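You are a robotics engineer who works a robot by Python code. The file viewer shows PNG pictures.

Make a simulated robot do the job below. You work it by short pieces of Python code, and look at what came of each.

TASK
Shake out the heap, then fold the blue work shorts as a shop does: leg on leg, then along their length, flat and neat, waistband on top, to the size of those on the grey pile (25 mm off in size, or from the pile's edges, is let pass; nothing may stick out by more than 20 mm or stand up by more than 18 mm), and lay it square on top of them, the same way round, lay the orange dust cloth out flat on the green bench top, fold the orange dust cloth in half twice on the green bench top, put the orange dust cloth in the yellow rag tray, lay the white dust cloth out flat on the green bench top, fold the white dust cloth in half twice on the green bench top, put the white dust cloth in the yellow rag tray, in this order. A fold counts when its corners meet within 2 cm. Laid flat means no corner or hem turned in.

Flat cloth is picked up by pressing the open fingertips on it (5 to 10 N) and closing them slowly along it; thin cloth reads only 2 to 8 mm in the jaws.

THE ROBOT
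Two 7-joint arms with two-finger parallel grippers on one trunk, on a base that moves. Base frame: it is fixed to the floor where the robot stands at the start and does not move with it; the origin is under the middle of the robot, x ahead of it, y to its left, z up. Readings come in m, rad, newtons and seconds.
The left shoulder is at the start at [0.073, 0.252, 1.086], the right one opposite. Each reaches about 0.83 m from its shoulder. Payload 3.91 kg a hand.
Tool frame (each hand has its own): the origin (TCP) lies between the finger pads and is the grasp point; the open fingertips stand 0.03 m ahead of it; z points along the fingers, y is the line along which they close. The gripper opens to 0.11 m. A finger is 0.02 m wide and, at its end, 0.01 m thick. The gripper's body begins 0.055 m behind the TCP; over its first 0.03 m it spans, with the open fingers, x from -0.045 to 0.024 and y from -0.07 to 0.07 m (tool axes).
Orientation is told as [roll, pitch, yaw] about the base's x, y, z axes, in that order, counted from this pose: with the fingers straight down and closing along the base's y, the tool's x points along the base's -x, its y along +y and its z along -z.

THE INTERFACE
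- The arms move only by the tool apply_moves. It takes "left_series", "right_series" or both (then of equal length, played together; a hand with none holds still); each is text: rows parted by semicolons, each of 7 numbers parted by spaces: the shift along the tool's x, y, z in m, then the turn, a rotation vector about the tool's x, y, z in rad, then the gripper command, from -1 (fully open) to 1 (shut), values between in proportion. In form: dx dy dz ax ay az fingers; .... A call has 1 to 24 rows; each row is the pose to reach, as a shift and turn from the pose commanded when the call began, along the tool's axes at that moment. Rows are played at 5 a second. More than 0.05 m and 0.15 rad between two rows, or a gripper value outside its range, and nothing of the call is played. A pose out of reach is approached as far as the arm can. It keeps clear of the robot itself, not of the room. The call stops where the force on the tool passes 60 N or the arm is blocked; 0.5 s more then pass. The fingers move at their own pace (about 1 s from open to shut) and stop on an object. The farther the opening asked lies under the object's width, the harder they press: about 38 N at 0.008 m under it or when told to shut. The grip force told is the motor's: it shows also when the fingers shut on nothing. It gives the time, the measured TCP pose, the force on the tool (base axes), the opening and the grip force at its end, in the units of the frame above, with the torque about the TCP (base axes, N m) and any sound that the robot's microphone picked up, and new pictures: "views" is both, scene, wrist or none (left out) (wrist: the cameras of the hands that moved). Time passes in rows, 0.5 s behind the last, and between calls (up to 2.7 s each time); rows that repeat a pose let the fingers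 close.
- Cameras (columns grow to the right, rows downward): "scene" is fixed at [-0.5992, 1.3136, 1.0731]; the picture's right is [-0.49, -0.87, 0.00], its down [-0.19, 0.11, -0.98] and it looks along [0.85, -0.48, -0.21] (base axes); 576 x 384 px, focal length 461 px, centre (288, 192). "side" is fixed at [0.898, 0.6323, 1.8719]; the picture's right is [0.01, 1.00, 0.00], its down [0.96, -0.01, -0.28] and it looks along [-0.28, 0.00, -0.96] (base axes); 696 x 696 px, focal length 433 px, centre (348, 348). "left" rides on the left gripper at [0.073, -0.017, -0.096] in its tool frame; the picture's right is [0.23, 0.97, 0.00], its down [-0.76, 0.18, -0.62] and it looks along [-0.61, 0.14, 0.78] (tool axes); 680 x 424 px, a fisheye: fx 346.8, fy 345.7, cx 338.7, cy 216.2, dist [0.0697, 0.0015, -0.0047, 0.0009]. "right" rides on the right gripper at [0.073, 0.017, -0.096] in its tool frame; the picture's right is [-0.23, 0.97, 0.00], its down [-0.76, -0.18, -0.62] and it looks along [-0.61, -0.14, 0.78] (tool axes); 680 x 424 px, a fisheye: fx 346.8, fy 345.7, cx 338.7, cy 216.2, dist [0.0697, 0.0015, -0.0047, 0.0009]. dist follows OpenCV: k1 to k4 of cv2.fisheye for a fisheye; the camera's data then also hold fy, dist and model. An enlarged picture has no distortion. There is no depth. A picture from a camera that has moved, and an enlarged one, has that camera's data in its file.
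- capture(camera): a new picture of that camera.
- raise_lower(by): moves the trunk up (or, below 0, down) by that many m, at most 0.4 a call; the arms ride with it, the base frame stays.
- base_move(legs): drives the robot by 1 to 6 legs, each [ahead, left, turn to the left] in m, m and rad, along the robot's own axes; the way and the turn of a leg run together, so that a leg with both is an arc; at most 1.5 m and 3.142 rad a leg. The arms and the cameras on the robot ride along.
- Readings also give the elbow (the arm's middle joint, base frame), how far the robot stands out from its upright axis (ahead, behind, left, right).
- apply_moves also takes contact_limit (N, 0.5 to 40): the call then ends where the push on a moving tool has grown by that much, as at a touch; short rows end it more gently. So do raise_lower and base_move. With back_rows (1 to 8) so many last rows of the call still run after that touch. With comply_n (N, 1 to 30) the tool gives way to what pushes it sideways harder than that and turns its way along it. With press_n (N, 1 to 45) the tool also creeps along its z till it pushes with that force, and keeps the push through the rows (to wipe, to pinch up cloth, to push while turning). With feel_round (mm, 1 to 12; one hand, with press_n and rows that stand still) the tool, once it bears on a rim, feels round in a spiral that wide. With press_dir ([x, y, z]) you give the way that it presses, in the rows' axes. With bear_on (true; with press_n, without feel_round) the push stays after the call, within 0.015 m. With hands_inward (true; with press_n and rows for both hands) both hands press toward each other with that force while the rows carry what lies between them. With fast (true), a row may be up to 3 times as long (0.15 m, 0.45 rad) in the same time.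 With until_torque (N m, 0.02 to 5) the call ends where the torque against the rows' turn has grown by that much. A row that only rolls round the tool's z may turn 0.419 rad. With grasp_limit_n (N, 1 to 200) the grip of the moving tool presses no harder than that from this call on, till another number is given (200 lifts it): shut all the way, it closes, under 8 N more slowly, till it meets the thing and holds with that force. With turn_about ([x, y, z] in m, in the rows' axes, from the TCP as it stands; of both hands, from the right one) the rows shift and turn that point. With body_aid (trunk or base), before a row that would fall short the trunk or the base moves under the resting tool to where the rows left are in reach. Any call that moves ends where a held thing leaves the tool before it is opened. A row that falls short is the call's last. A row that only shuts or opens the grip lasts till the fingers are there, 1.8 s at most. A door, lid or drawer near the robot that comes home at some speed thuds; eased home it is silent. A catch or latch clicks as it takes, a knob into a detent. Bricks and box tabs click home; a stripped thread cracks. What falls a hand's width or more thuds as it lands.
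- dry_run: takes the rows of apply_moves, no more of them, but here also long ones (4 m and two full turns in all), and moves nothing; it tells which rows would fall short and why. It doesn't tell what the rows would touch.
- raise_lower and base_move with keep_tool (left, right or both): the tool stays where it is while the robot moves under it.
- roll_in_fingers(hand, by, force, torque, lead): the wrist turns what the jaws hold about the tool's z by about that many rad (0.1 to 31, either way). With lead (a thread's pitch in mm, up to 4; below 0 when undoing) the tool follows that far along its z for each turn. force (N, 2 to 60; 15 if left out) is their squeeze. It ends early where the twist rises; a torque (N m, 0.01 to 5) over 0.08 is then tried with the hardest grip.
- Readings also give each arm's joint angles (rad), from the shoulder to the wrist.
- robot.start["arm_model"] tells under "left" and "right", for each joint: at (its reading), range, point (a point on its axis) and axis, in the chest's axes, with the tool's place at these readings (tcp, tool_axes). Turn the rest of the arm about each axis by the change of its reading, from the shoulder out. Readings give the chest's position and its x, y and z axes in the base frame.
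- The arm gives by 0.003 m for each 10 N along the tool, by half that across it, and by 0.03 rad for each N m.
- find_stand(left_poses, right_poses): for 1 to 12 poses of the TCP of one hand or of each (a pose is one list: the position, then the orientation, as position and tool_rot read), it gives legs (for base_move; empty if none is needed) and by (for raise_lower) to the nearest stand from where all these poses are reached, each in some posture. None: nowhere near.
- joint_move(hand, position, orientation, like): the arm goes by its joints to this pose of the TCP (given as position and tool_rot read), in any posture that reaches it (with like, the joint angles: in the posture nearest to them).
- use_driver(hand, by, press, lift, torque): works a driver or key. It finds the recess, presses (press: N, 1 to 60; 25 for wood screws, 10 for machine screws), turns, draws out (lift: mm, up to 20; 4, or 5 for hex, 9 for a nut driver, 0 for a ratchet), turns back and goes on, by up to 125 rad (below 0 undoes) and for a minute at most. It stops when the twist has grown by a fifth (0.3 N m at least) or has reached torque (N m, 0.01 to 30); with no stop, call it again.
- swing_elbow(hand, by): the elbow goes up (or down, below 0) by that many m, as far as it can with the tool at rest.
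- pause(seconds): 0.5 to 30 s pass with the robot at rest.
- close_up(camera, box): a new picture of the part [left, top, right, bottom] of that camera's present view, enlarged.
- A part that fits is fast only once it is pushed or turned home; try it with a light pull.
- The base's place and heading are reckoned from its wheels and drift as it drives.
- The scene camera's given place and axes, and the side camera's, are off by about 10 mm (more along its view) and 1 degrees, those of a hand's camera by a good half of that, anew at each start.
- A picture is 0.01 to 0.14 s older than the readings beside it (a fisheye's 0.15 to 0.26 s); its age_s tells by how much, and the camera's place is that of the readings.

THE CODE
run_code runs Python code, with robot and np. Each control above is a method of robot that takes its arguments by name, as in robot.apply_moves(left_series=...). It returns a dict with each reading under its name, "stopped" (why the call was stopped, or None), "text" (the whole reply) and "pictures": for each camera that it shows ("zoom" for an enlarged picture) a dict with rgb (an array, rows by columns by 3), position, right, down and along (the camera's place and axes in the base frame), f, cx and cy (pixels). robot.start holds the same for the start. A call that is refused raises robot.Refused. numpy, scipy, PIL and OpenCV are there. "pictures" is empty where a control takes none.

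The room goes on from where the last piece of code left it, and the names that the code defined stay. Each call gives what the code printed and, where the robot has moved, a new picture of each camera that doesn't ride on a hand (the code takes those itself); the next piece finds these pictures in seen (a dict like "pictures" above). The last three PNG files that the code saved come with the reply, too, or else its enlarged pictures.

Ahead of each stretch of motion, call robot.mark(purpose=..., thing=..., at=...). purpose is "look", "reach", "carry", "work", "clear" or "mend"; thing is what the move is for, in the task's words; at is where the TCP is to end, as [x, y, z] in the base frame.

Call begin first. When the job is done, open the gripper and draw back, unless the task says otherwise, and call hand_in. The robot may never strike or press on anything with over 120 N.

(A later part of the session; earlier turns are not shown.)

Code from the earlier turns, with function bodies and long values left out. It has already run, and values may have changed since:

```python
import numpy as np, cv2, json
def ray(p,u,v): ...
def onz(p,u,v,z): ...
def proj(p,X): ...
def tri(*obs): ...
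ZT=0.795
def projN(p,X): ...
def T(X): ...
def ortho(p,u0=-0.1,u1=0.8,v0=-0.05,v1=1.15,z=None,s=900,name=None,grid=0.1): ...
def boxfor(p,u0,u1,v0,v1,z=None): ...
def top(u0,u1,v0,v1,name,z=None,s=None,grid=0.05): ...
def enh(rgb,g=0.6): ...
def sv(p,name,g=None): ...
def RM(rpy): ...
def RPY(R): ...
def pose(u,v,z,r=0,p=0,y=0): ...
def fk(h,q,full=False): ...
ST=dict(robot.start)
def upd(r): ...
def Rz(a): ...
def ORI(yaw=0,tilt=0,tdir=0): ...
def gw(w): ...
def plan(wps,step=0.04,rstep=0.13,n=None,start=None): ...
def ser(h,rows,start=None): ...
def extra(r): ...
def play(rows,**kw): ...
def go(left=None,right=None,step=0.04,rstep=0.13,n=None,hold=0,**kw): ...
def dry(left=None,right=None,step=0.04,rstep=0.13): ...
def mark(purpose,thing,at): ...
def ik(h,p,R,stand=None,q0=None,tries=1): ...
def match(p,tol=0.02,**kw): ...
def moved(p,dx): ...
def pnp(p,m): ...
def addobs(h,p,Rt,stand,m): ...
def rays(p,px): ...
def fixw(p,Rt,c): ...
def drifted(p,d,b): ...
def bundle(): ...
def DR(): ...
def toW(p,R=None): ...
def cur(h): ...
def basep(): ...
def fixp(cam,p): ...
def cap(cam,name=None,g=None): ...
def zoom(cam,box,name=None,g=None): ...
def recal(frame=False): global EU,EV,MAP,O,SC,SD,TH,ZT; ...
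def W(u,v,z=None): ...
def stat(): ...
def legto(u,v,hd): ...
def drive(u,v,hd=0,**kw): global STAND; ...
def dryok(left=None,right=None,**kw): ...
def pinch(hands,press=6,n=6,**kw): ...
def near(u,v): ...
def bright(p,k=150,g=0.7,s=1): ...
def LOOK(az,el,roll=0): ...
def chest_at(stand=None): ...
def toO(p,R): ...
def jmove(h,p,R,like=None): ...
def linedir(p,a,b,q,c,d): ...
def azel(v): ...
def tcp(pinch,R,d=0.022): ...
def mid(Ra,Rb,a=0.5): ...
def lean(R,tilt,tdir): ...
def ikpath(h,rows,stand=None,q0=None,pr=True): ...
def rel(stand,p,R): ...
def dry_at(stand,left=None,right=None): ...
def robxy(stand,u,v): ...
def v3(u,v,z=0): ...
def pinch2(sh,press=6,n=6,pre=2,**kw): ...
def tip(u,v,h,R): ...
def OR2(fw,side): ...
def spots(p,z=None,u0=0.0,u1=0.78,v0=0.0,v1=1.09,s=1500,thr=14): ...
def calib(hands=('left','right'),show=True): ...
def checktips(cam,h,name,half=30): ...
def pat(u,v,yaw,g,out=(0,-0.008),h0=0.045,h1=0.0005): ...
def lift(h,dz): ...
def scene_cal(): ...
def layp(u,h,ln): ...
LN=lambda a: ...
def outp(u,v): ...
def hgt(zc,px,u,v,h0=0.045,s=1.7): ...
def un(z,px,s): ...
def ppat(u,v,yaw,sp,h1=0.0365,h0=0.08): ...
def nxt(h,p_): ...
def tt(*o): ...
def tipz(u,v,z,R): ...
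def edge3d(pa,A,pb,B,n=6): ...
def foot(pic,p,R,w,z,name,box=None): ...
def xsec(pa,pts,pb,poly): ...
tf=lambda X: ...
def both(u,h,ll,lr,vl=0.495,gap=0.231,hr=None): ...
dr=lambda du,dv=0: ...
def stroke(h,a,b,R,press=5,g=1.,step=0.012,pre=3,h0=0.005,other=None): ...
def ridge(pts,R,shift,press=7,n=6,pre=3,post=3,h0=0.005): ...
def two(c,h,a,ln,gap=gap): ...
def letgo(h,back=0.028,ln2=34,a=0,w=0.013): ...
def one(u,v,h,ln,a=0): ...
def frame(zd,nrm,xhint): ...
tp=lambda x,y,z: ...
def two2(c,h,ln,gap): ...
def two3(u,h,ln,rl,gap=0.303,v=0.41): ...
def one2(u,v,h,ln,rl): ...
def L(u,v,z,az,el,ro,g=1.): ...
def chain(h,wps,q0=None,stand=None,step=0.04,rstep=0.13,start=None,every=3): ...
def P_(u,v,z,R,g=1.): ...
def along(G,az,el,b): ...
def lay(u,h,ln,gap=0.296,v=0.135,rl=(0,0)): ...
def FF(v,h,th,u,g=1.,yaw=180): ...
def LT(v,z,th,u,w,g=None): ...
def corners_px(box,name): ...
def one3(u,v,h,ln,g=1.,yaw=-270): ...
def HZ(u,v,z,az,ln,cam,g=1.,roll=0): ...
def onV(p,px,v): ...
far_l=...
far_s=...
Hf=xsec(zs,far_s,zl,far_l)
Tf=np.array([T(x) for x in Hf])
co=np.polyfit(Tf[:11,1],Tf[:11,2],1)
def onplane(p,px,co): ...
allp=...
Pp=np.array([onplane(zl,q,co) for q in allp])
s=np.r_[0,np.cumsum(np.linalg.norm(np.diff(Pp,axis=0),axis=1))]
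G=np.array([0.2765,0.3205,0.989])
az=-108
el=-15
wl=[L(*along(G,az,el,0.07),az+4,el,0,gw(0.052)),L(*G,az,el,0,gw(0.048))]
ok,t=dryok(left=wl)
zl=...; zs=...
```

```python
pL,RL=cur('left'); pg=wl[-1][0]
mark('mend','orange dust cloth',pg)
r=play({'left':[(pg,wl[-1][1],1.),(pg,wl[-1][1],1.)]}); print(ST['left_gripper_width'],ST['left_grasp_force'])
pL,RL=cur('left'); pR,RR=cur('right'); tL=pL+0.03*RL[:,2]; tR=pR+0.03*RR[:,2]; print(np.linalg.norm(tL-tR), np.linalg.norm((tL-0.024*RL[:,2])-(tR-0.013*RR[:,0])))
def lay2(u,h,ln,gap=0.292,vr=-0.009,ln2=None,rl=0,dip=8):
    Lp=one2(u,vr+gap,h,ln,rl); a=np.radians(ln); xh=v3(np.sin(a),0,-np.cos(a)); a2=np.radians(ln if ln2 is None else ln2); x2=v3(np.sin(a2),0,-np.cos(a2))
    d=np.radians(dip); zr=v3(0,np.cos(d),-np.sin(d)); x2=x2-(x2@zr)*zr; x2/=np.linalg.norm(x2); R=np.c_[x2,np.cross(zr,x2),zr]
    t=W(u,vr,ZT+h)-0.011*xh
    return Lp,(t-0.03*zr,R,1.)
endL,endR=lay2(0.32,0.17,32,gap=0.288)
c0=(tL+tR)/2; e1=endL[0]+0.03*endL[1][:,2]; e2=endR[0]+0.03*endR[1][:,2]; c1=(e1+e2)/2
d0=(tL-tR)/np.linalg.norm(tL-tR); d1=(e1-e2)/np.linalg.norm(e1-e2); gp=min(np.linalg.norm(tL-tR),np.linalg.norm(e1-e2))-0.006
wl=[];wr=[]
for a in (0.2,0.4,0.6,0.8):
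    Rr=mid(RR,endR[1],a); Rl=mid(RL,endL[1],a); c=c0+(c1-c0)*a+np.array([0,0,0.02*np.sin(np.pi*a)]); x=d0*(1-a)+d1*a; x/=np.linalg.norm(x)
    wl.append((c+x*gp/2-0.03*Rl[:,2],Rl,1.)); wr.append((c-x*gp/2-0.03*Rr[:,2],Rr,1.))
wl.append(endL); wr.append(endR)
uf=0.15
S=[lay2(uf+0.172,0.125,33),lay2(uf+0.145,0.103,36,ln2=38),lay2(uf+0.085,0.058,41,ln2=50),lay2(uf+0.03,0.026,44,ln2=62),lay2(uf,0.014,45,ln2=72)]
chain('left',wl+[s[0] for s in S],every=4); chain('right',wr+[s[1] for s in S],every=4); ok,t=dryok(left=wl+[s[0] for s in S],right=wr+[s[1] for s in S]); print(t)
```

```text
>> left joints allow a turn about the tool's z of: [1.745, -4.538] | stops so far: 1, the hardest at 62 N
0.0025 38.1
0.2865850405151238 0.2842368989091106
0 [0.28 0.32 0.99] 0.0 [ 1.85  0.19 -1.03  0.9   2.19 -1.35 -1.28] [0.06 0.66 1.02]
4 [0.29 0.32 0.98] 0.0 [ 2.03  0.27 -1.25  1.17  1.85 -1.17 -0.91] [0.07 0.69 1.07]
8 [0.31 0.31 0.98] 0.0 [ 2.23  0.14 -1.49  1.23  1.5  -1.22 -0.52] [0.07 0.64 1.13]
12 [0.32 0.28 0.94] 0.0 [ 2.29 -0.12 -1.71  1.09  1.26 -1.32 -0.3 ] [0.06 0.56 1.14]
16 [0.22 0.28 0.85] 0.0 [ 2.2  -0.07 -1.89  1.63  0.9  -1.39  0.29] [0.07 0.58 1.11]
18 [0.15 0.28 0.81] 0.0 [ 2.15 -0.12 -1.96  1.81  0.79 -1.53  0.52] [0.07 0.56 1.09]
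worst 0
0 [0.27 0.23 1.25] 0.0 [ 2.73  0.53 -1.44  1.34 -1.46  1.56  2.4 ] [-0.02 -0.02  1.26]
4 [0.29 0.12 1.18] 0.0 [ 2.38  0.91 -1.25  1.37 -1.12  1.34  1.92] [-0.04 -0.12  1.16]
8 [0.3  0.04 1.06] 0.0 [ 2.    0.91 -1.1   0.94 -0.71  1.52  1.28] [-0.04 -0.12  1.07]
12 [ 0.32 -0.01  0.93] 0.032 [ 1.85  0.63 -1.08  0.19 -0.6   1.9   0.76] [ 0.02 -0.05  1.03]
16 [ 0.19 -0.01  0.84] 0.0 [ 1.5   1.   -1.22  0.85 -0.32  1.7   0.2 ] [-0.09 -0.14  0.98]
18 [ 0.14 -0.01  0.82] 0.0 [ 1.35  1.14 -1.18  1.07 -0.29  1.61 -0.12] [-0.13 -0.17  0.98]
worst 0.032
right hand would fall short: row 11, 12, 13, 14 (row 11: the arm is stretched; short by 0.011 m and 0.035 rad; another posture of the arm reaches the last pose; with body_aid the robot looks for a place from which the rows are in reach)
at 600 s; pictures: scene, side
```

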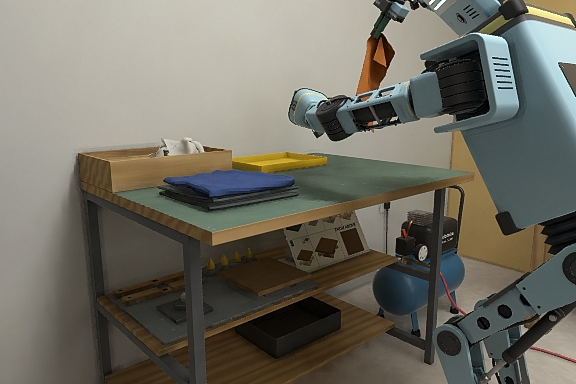

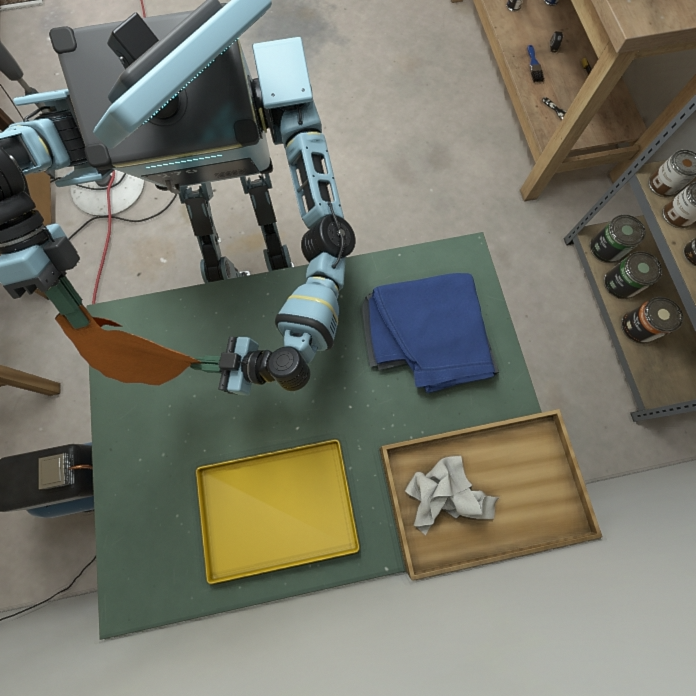

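```python
def lay2(u,h,ln,gap=0.289,vr=-0.009,ln2=None,rl=0,dip=8,yw=0):
    Lp=one2(u,vr+gap,h,ln,rl); a=np.radians(ln); xh=v3(np.sin(a),0,-np.cos(a)); a2=np.radians(ln if ln2 is None else ln2); x2=v3(np.sin(a2),0,-np.cos(a2))
    d=np.radians(dip); zr=v3(0,np.cos(d),-np.sin(d)); x2=x2-(x2@zr)*zr; x2/=np.linalg.norm(x2); R=Rz(-yw)@np.c_[x2,np.cross(zr,x2),zr]
    t=W(u,vr,ZT+h)-0.011*xh
    return Lp,(t-0.03*R[:,2],R,1.)
endL,endR=lay2(0.295,0.16,30,gap=0.287,yw=12,dip=3)
c0=(tL+tR)/2; e1=endL[0]+0.03*endL[1][:,2]; e2=endR[0]+0.03*endR[1][:,2]; c1=(e1+e2)/2
d0=(tL-tR)/np.linalg.norm(tL-tR); d1=(e1-e2)/np.linalg.norm(e1-e2); gp=0.281
wl=[];wr=[]
for a in (0.2,0.4,0.6,0.8):
    Rr=mid(RR,endR[1],a); Rl=mid(RL,endL[1],a); c=c0+(c1-c0)*a+np.array([0,0,0.02*np.sin(np.pi*a)]); x=d0*(1-a)+d1*a; x/=np.linalg.norm(x)
    wl.append((c+x*gp/2-0.03*Rl[:,2],Rl,1.)); wr.append((c-x*gp/2-0.03*Rr[:,2],Rr,1.))
wl.append(endL); wr.append(endR)
uf=0.135
S=[lay2(uf+0.162,0.125,32,yw=12,dip=3),lay2(uf+0.138,0.103,36,ln2=38,yw=10,dip=4),lay2(uf+0.083,0.058,41,ln2=50,yw=5,dip=6),lay2(uf+0.03,0.026,44,ln2=62),lay2(uf,0.014,45,ln2=72)]
ok,t=dryok(left=wl+[s[0] for s in S],right=wr+[s[1] for s in S]); print(t)
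if ok:
    mark('mend','orange dust cloth',endR[0])
    r=go(left=wl,right=wr,step=0.028,rstep=0.1); stat()
    za=zoom('scene',[300,90,460,197],'a.png',g=1.3); zb=zoom('side',[20,330,240,480],'b.png',g=1.2); zr=cap('right','c.png')
```

```text
every row is in reach
>> left joints allow a turn about the tool's z of: [2.618, -3.316] | right joints allow a turn about the tool's z of: [2.094, -4.189] | stops so far: 1, the hardest at 62 N
left T [0.2797 0.279  0.986 ] rpy [ 30.  -0. -76.] F [0.6, -0.1, -0.3] w 0.0025 gf 38.1 q [ 2.34 -0.11 -1.7   1.16  1.33 -1.37 -0.26]
right T [ 0.2814 -0.0394  0.9662] rpy [-85. -60. 178.] F [0.6, 0.2, -0.3] w 0.003 gf 38.5 q [ 1.69  0.9  -1.02  0.7  -0.37  1.61  0.98]
base [-0.3295  0.3731] 0.0 chest [-0.2786  0.3755  1.0957] t 604.8
at 605 s; pictures: scene, side, a.png, b.png, c.png
```

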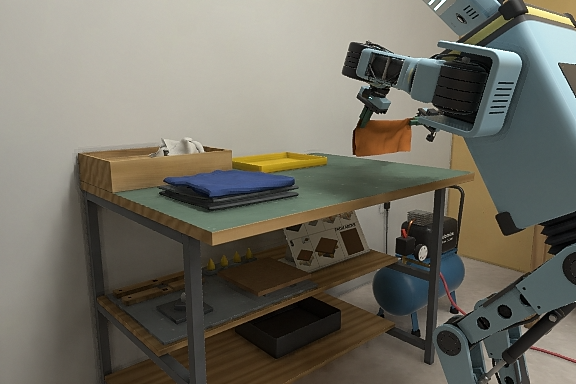

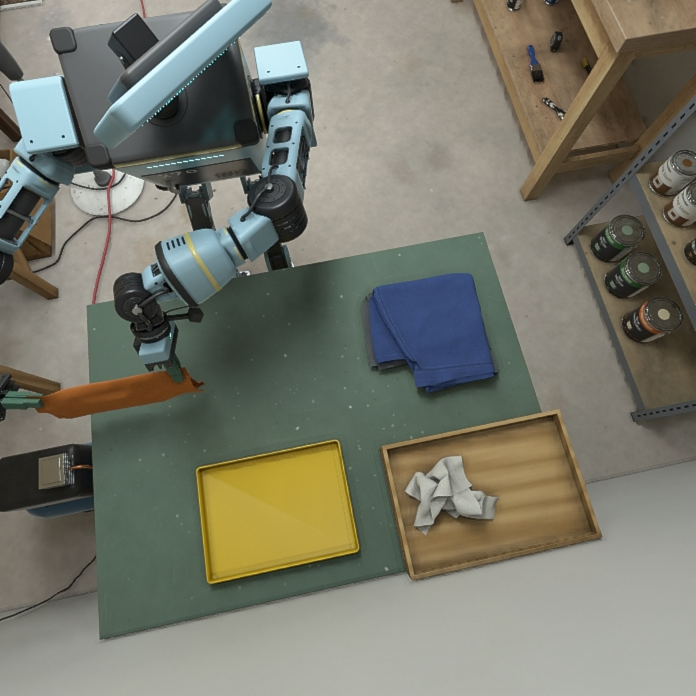

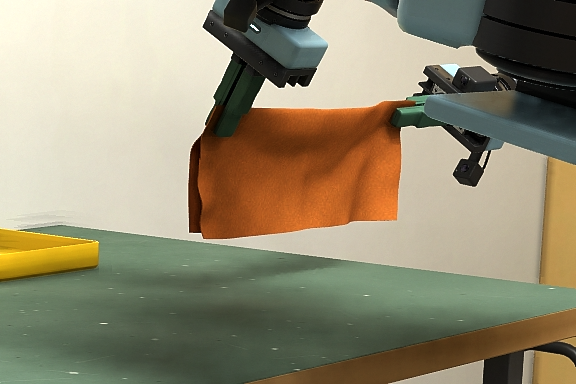

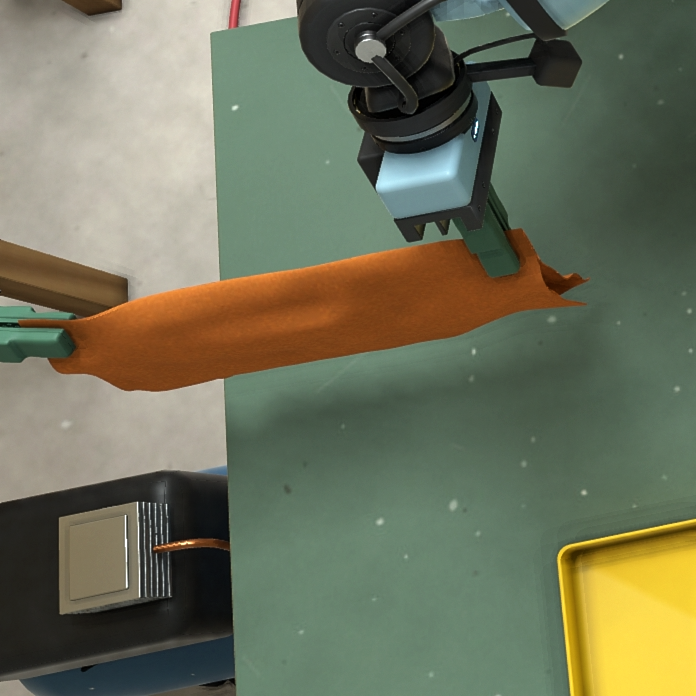

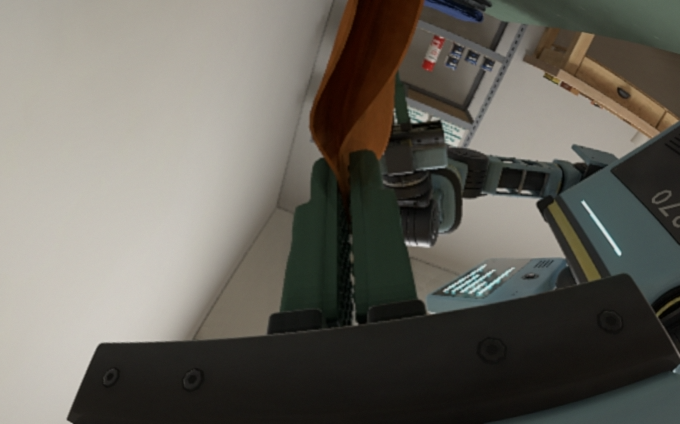

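```python
zb=zoom('side',[20,380,110,440],'b.png',g=1.2); za=zoom('scene',[380,112,430,160],'a.png',g=1.4); zl=cap('left','c.png')
```

```text
at 605 s; pictures: b.png, a.png, c.png
```

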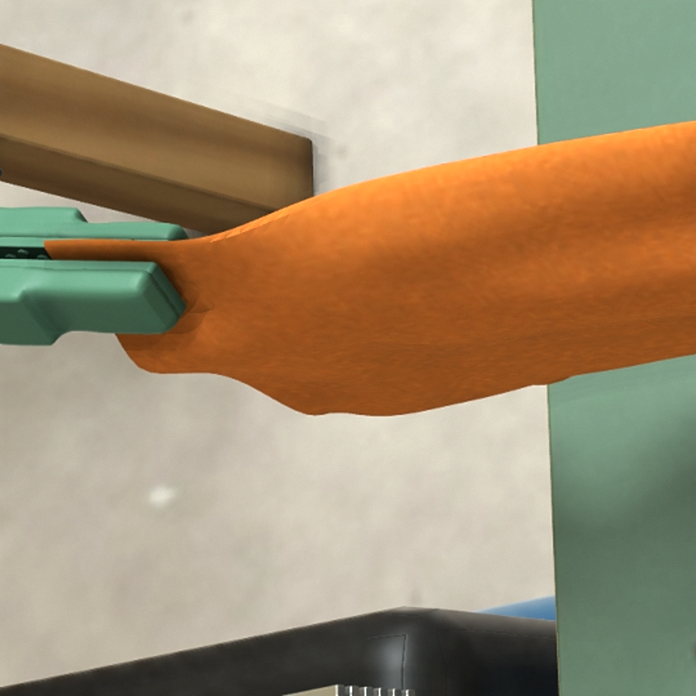

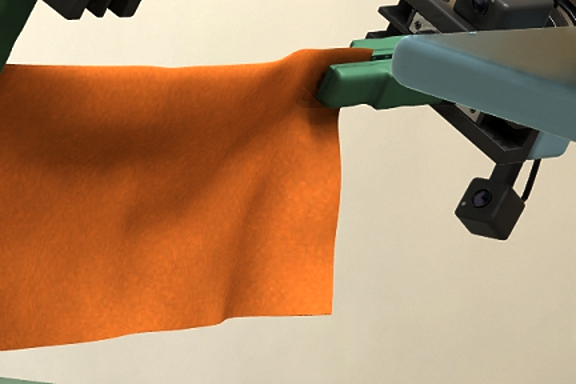

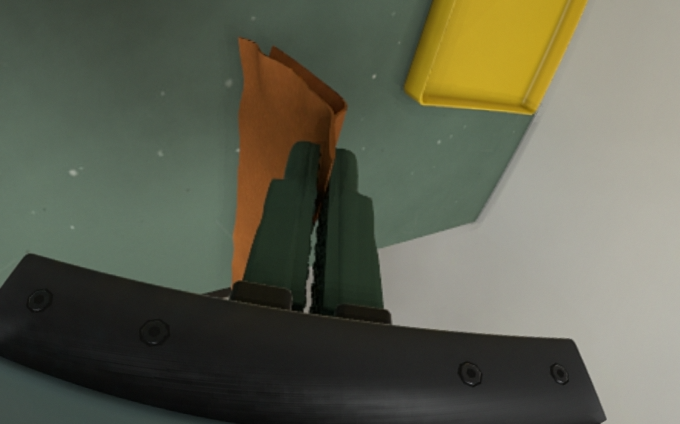

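```python
print(tt((za,331,314),(zb,315,414)))
kw=dict(gap=0.292,vr=-0.008)
S=[lay2(uf+0.162,0.125,32,yw=12,dip=3,**kw),lay2(uf+0.138,0.103,36,ln2=38,yw=10,dip=4,**kw),lay2(uf+0.083,0.058,41,ln2=50,yw=5,dip=6,**kw),lay2(uf+0.03,0.026,44,ln2=62,**kw),lay2(uf,0.014,45,ln2=72,**kw)]
mark('mend','orange dust cloth',S[-1][1][0])
r=go(left=[s[0] for s in S],right=[s[1] for s in S],step=0.018,rstep=0.08); stat()
zb=top(0.06,0.32,-0.12,0.36,'b.png',z=ZT+0.003); za=zoom('scene',[350,130,490,223],'a.png',g=1.3); zr=cap('right','c.png')
```

```text
(array([ 0.301 , -0.0494,  0.8448]), array([0.003, 0.003]))
>> left joints allow a turn about the tool's z of: [0.524, -3.665] | right joints allow a turn about the tool's z of: [3.316, -3.142] | stops so far: 1, the hardest at 62 N
left T [0.1157 0.2843 0.833 ] rpy [ 45.   0. -76.] F [0.1, -0.8, 0.2] w 0.0025 gf 37.7 q [ 2.19 -0.14 -1.99  1.84  0.83 -1.52  0.58]
right T [ 0.1301 -0.0364  0.8279] rpy [ -81.  -18. -168.] F [-0.9, 1.0, 0.9] w 0.003 gf 38.4 q [ 1.19  1.15 -0.96  1.14 -0.37  1.6  -0.07]
base [-0.3295  0.3731] 0.0 chest [-0.2786  0.3753  1.0962] t 608.5
at 608 s; pictures: scene, side, b.png, a.png, c.png
```

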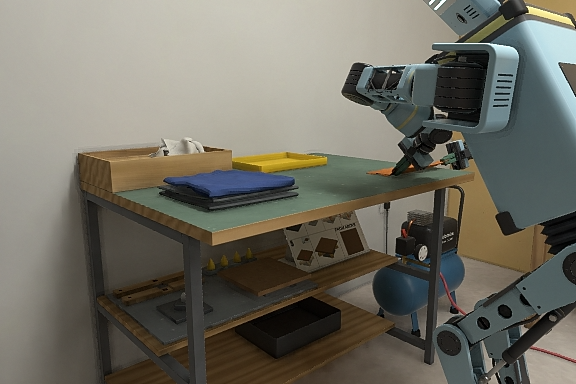

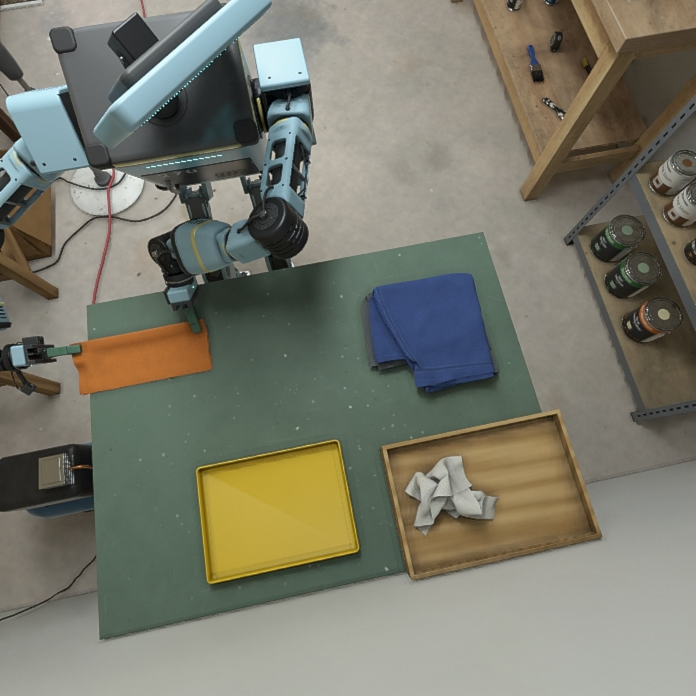

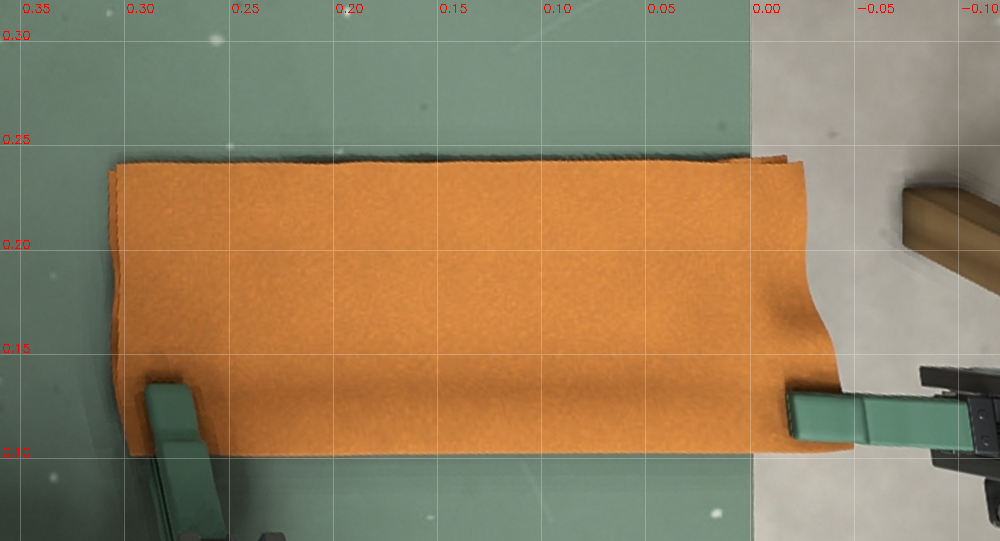

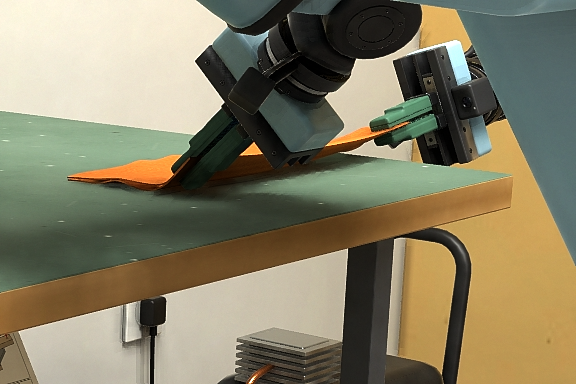

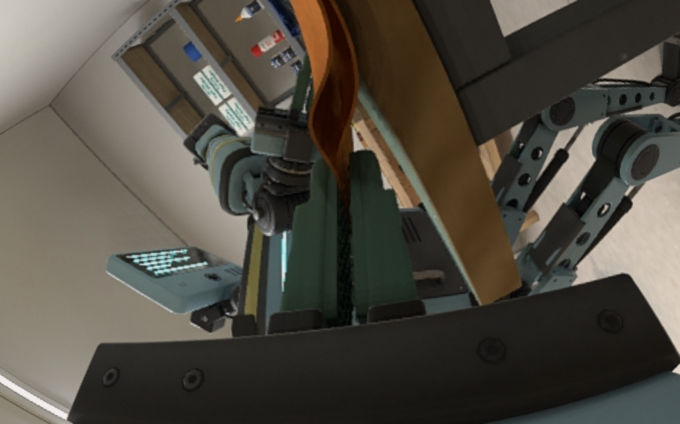

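```python
ug=0.174; Rp=lean(ORI(-90),18,0)
ll=letgo('left'); pR,RR=cur('right')
lr=[(pR+[0,0,-0.003],RR,gw(0.016)),LT(-0.0095,0.796,80,0.124,0.03),LT(-0.0105,0.776,79,0.124,0.044)]
mark('clear','orange dust cloth',ll[-1][0])
r=go(left=ll,right=lr,step=0.011,rstep=0.08)
wl=[(tip(0.115,0.36,0.10,lean(ORI(-90),28,0)),lean(ORI(-90),28,0),gw(0.02)),(tip(0.17,0.5,0.17,Rp),Rp,gw(0.02)),(tip(0.21,0.60,0.19,Rp),Rp,gw(0.02))]
wr=[LT(-0.0105,0.773,79,0.14,0.046),LT(-0.010,0.773,78,0.16,0.046),LT(-0.009,0.774,78,ug,0.046)]
ok,t=dryok(left=wl,right=wr); print(t)
if ok:
    mark('reach','orange dust cloth',wr[-1][0])
    r=go(left=wl,right=wr,step=0.035,rstep=0.12)
stat()
zb=top(0.06,0.32,-0.12,0.36,'b.png',z=ZT+0.003); zc=zoom('right',[230,20,480,300],'c.png',g=1.3)
```

```text
>> left joints allow a turn about the tool's z of: [1.222, -2.967] | right joints allow a turn about the tool's z of: [3.665, -2.793] | stops so far: 1, the hardest at 62 N
every row is in reach
>> left joints allow a turn about the tool's z of: [2.443, -3.491] | right joints allow a turn about the tool's z of: [3.491, -2.793] | stops so far: 1, the hardest at 62 N
left T [0.202  0.6    1.0172] rpy [ 18.  -0. -76.] F [0.0, -0.2, -0.1] w 0.0199 gf 0.1 q [ 2.42  0.84 -1.62  1.9   1.55 -1.52 -0.51]
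right T [ 0.1754 -0.0343  0.8003] rpy [ -78.   -0. -166.] F [0.5, 0.3, 1.3] w 0.0455 gf 0.1 q [ 1.31  0.96 -0.94  0.85 -0.55  1.69 -0.36]
base [-0.3295  0.3732] 0.0 chest [-0.2785  0.3755  1.0957] t 613.2
at 613 s; pictures: scene, side, b.png, c.png
```

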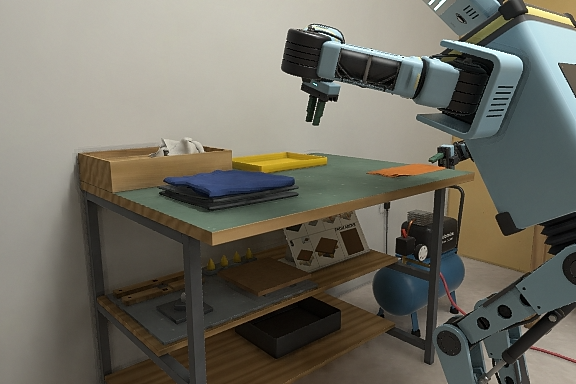

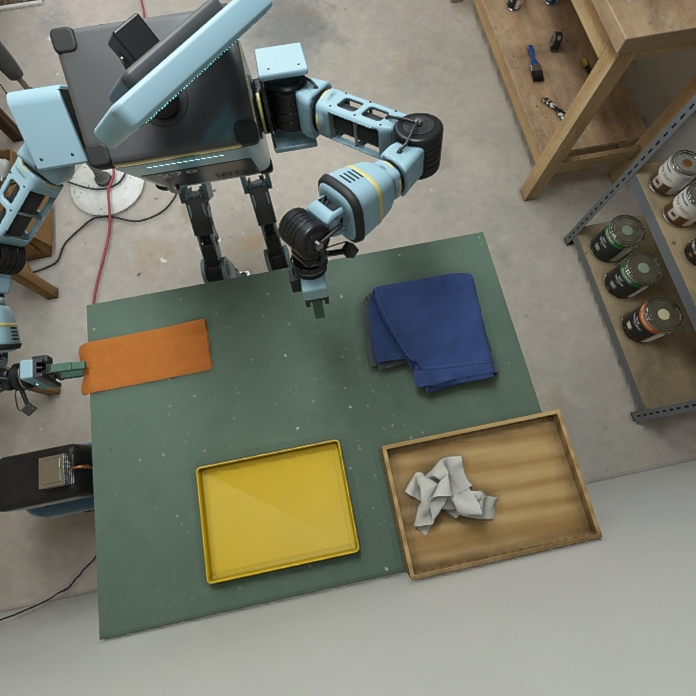

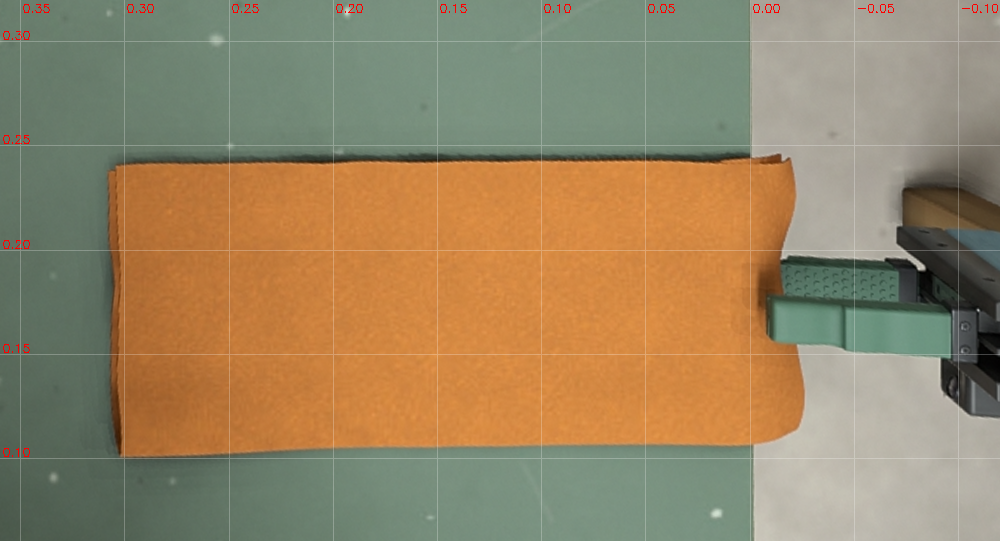

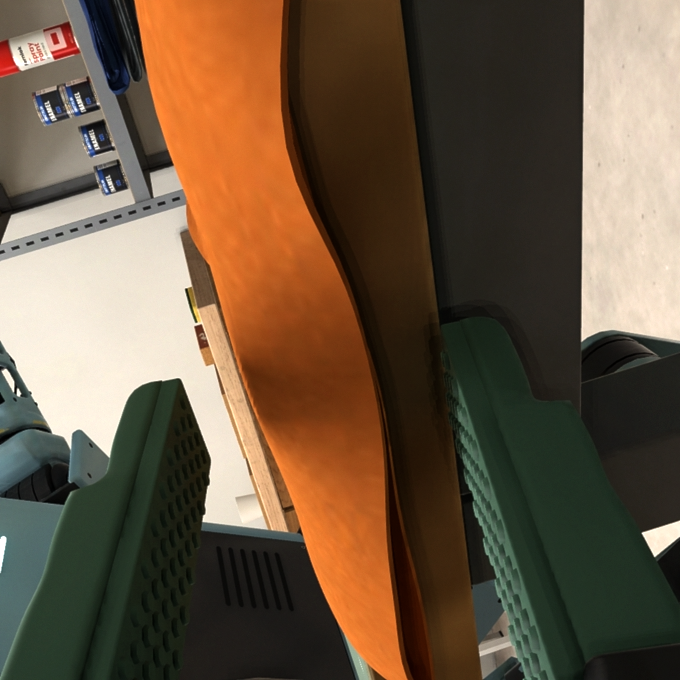

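```python
mark('work','orange dust cloth',FF(-0.003,0.014,75,ug)[0])
r=go(right=[LT(-0.0085,0.787,77,ug,0.044),LT(-0.007,0.801,76,ug,0.038)],step=0.007,contact_limit=10)
zc=zoom('right',[230,60,480,300],'c.png',g=1.3); zs=zoom('side',[55,335,125,405],'b.png',g=1.1); stat()
```

```text
>> right joints allow a turn about the tool's z of: [3.491, -2.793] | stops so far: 1, the hardest at 62 N
left T [0.2021 0.5998 1.0171] rpy [ 18.   0. -76.] F [-0.3, -0.5, -0.9] w 0.0199 gf 0.1 q [ 2.42  0.84 -1.62  1.9   1.55 -1.52 -0.5 ]
right T [ 0.174  -0.0314  0.8281] rpy [ -76.    0. -166.] F [-0.1, -0.3, 0.8] w 0.0375 gf 0.1 q [ 1.31  1.03 -0.93  1.   -0.55  1.63 -0.29]
base [-0.3295  0.3731] 0.0 chest [-0.2786  0.3753  1.0957] t 614.7
at 615 s; pictures: scene, side, c.png, b.png
```

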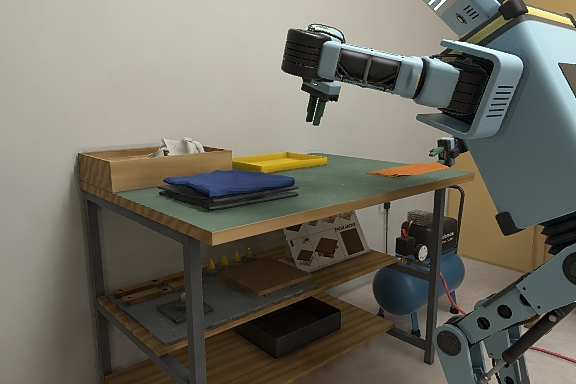

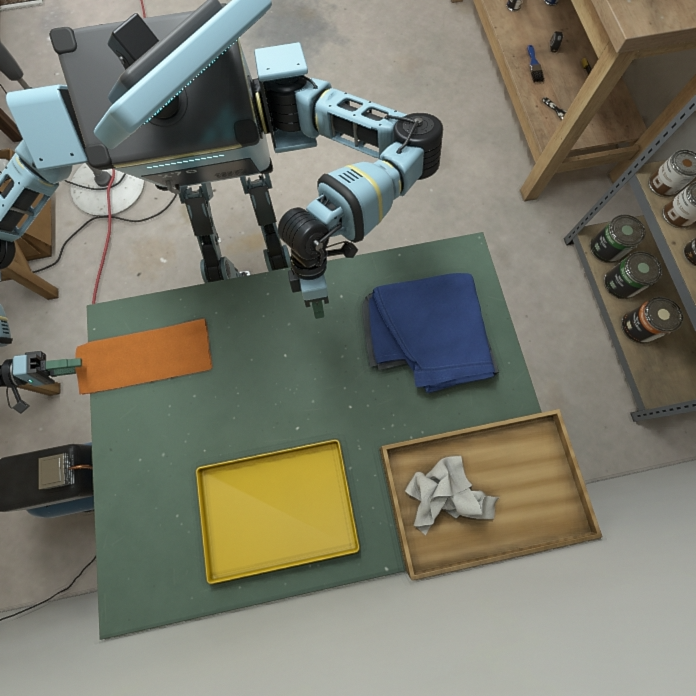

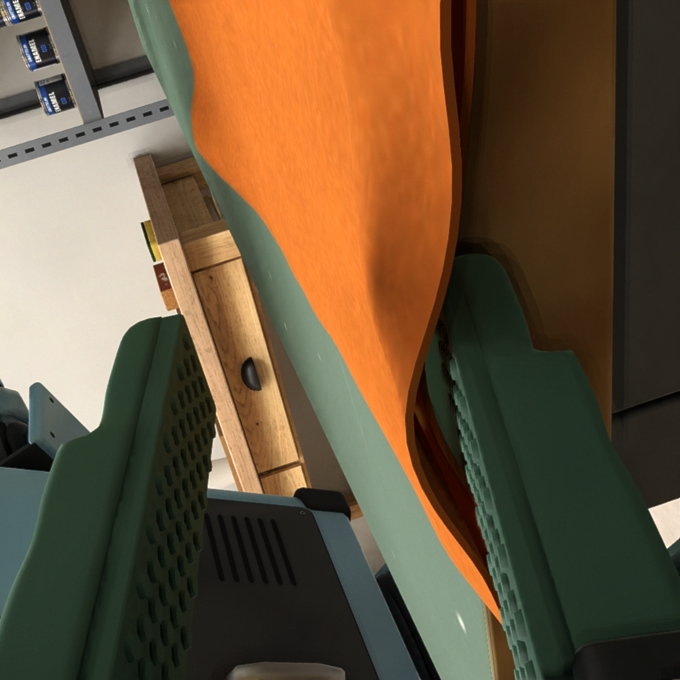

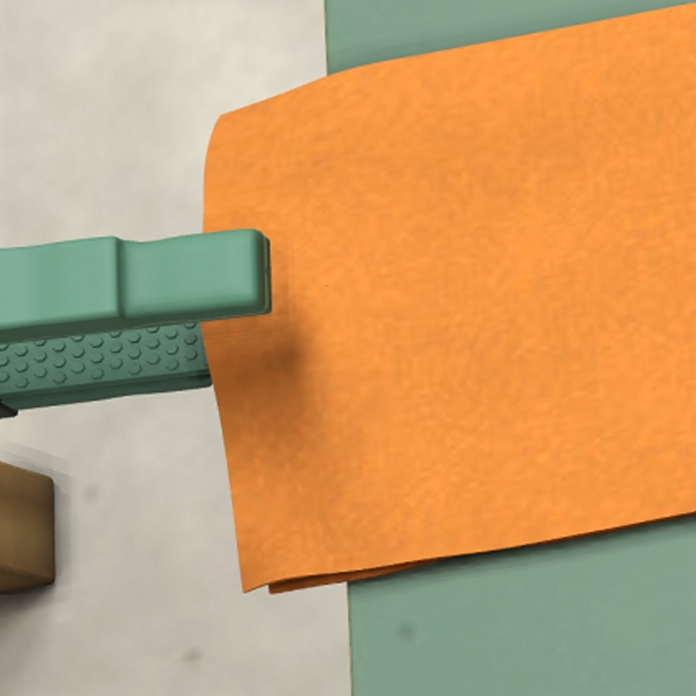

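```python
e2=FF(-0.003,0.014,74,ug,1.)
mark('work','orange dust cloth',e2[0])
r=play({'right':[(e2[0],e2[1],gw(0.03)),e2,e2]}); stat()
zc=zoom('right',[230,60,480,300],'c.png',g=1.3); zs=zoom('side',[55,335,125,405],'b.png',g=1.1)
```

```text
>> right joints allow a turn about the tool's z of: [3.491, -2.793] | stops so far: 1, the hardest at 62 N
left T [0.202  0.5999 1.0171] rpy [ 18.   0. -76.] F [-0.1, -0.2, 0.4] w 0.0199 gf 0.0 q [ 2.42  0.84 -1.62  1.9   1.55 -1.52 -0.5 ]
right T [ 0.1739 -0.032   0.8212] rpy [ -74.    0. -166.] F [-0.1, -0.1, 0.1] w 0.0024 gf 38.0 q [ 1.31  1.04 -0.94  1.01 -0.58  1.6  -0.28]
base [-0.3295  0.3731] 0.0 chest [-0.2787  0.3754  1.0957] t 615.6
at 616 s; pictures: scene, side, c.png, b.png
```

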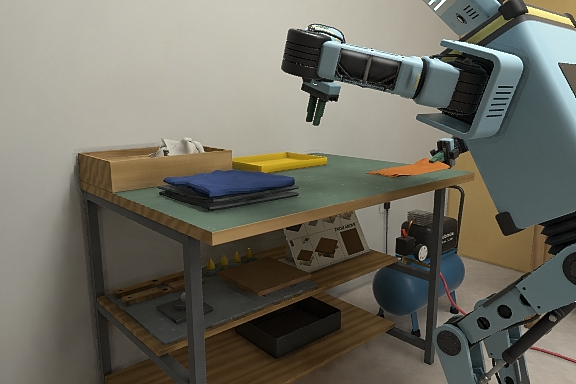

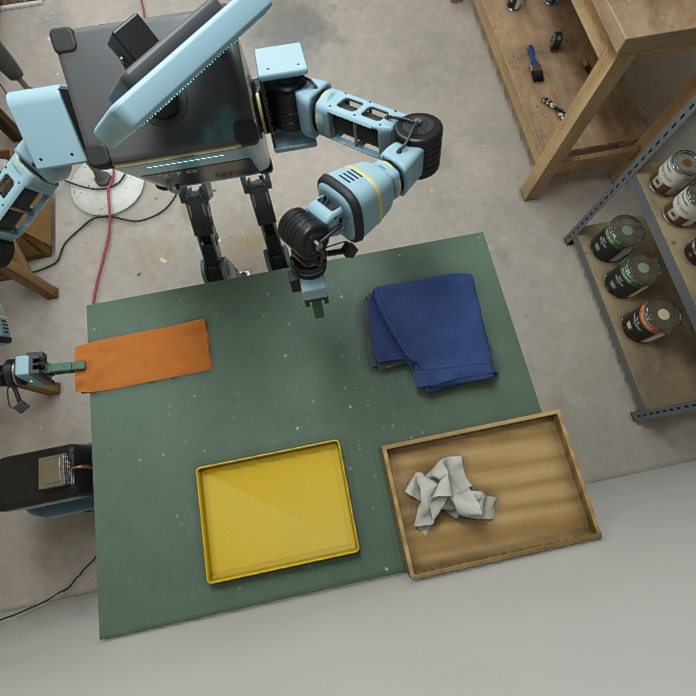

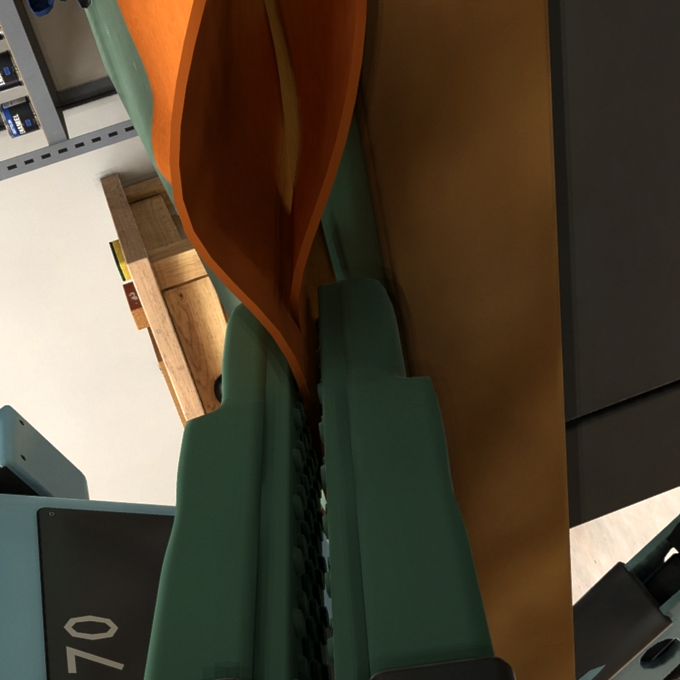

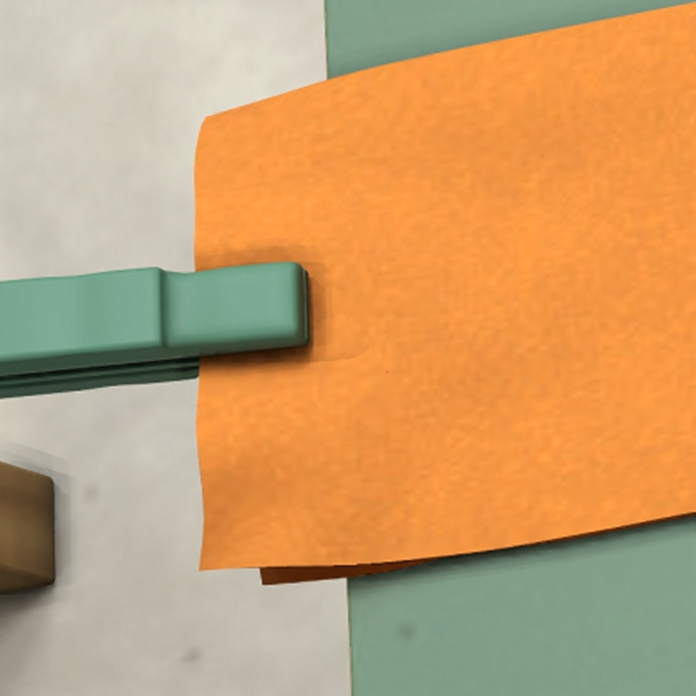

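```python
u=ug; ue=0.1715
wr=[FF(0.012,0.055,58,u),FF(0.06,0.103,32,u),FF(0.137,0.122,0,u-0.001),FF(0.204,0.087,-23,ue+0.001),FF(0.251,0.045,-39,ue),FF(0.274,0.022,-46,ue)]
ok,t=dryok(right=wr); print(t)
if ok:
    mark('work','orange dust cloth',wr[-1][0])
    r=go(right=wr,step=0.017,rstep=0.1); stat()
    zs=zoom('side',[135,308,235,393],'b.png',g=1.2); zc=zoom('right',[190,0,370,150],'c.png',g=1.3); za=zoom('scene',[358,140,433,190],'a.png',g=1.3)
```

```text
every row is in reach
>> right joints allow a turn about the tool's z of: [1.92, -3.84] | stops so far: 1, the hardest at 62 N
>> right joints allow a turn about the tool's z of: [1.745, -4.189] | stops so far: 1, the hardest at 62 N
left T [0.2021 0.6004 1.017 ] rpy [ 18.   0. -76.] F [0.9, -0.4, -0.3] w 0.0199 gf 0.0 q [ 2.43  0.84 -1.63  1.9   1.55 -1.52 -0.5 ]
right T [0.1741 0.2952 0.8399] rpy [  46.    0. -165.] F [0.5, -0.3, 0.1] w 0.0024 gf 38.1 q [ 2.24 -0.08 -2.11  1.31 -1.49  1.85  1.31]
base [-0.3295  0.3732] 0.0 chest [-0.2787  0.3743  1.0945] t 621.8
at 622 s; pictures: scene, side, b.png, c.png, a.png
```

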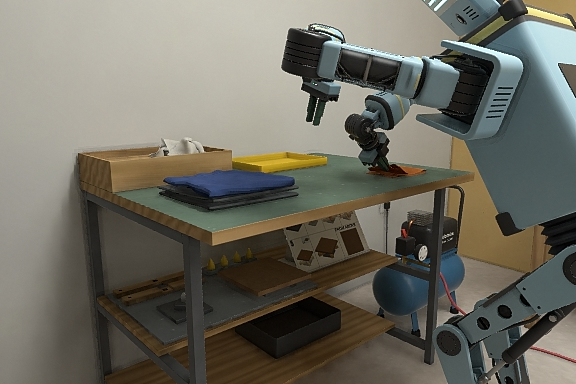

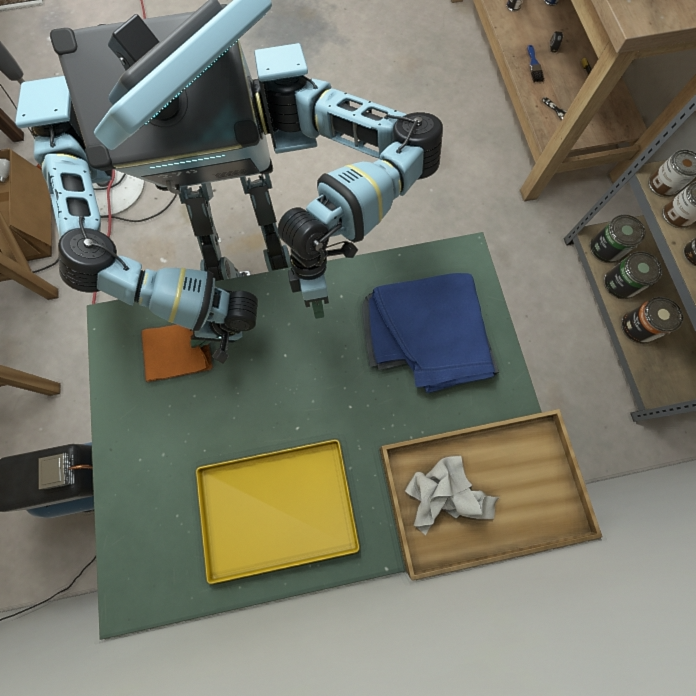

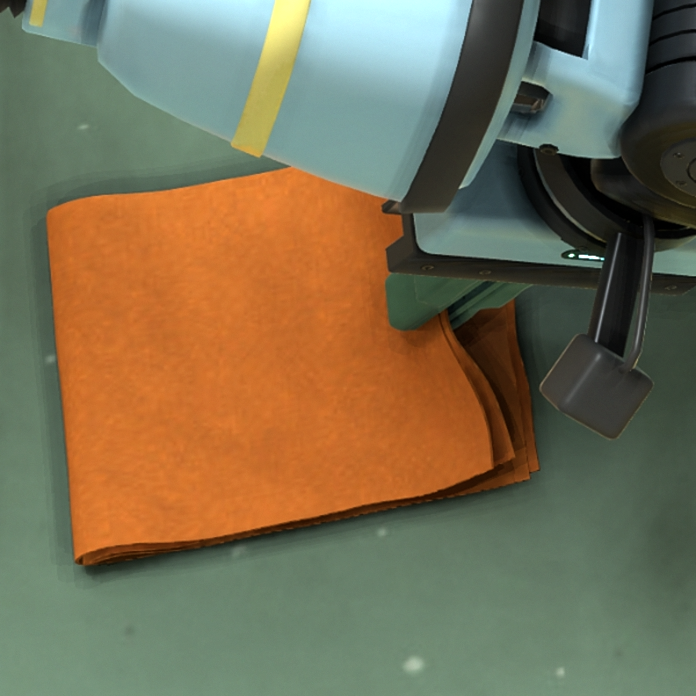

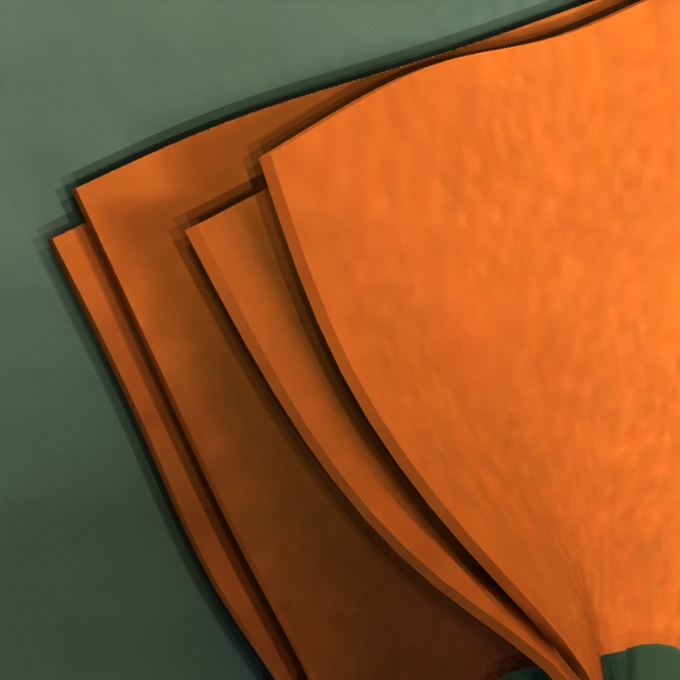

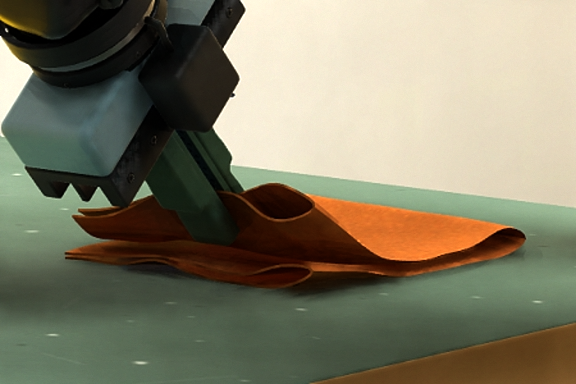

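```python
for a,b in (((540,469),(50,239)),((529,479),(76,188)),((514,460),(186,228)),((493,468),(262,157))): print(tt((zs,*a),(zc,*b)))
```

```text
(array([0.2369, 0.3076, 0.7994]), array([0.0002, 0.0002]))
(array([0.2397, 0.3031, 0.7988]), array([0.0001, 0.0001]))
(array([0.2359, 0.3027, 0.8143]), array([0.0004, 0.0004]))
(array([0.239 , 0.2964, 0.8192]), array([0.0002, 0.0002]))
at 622 s; pictures: none, as the robot has not moved
```

```python
wr=[FF(0.275,0.023,-46,ue,gw(0.013)),FF(0.291,0.025,-46,ue,gw(0.015)),FF(0.313,0.032,-40,ue,gw(0.016)),FF(0.328,0.06,-28,ue,gw(0.016))]
mark('clear','orange dust cloth',wr[-1][0])
r=go(right=wr,step=0.011,rstep=0.09); stat()
zs=zoom('side',[135,308,235,393],'b.png',g=1.2); zc=zoom('right',[280,0,560,230],'c.png',g=1.3); za=zoom('scene',[358,140,433,190],'a.png',g=1.3)
```

```text
>> right joints allow a turn about the tool's z of: [1.745, -4.189] | stops so far: 1, the hardest at 62 N
left T [0.202 0.6   1.017] rpy [ 18.   0. -76.] F [0.3, -1.2, 0.3] w 0.0199 gf 0.0 q [ 2.43  0.84 -1.63  1.9   1.55 -1.52 -0.5 ]
right T [0.1686 0.3446 0.889 ] rpy [  28.    0. -166.] F [0.3, -0.1, -0.7] w 0.0161 gf 0.2 q [ 2.31 -0.01 -1.92  1.38 -1.42  1.75  1.33]
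base [-0.3295  0.3731] 0.0 chest [-0.2787  0.3739  1.0945] t 624.0
at 624 s; pictures: scene, side, b.png, c.png, a.png
```

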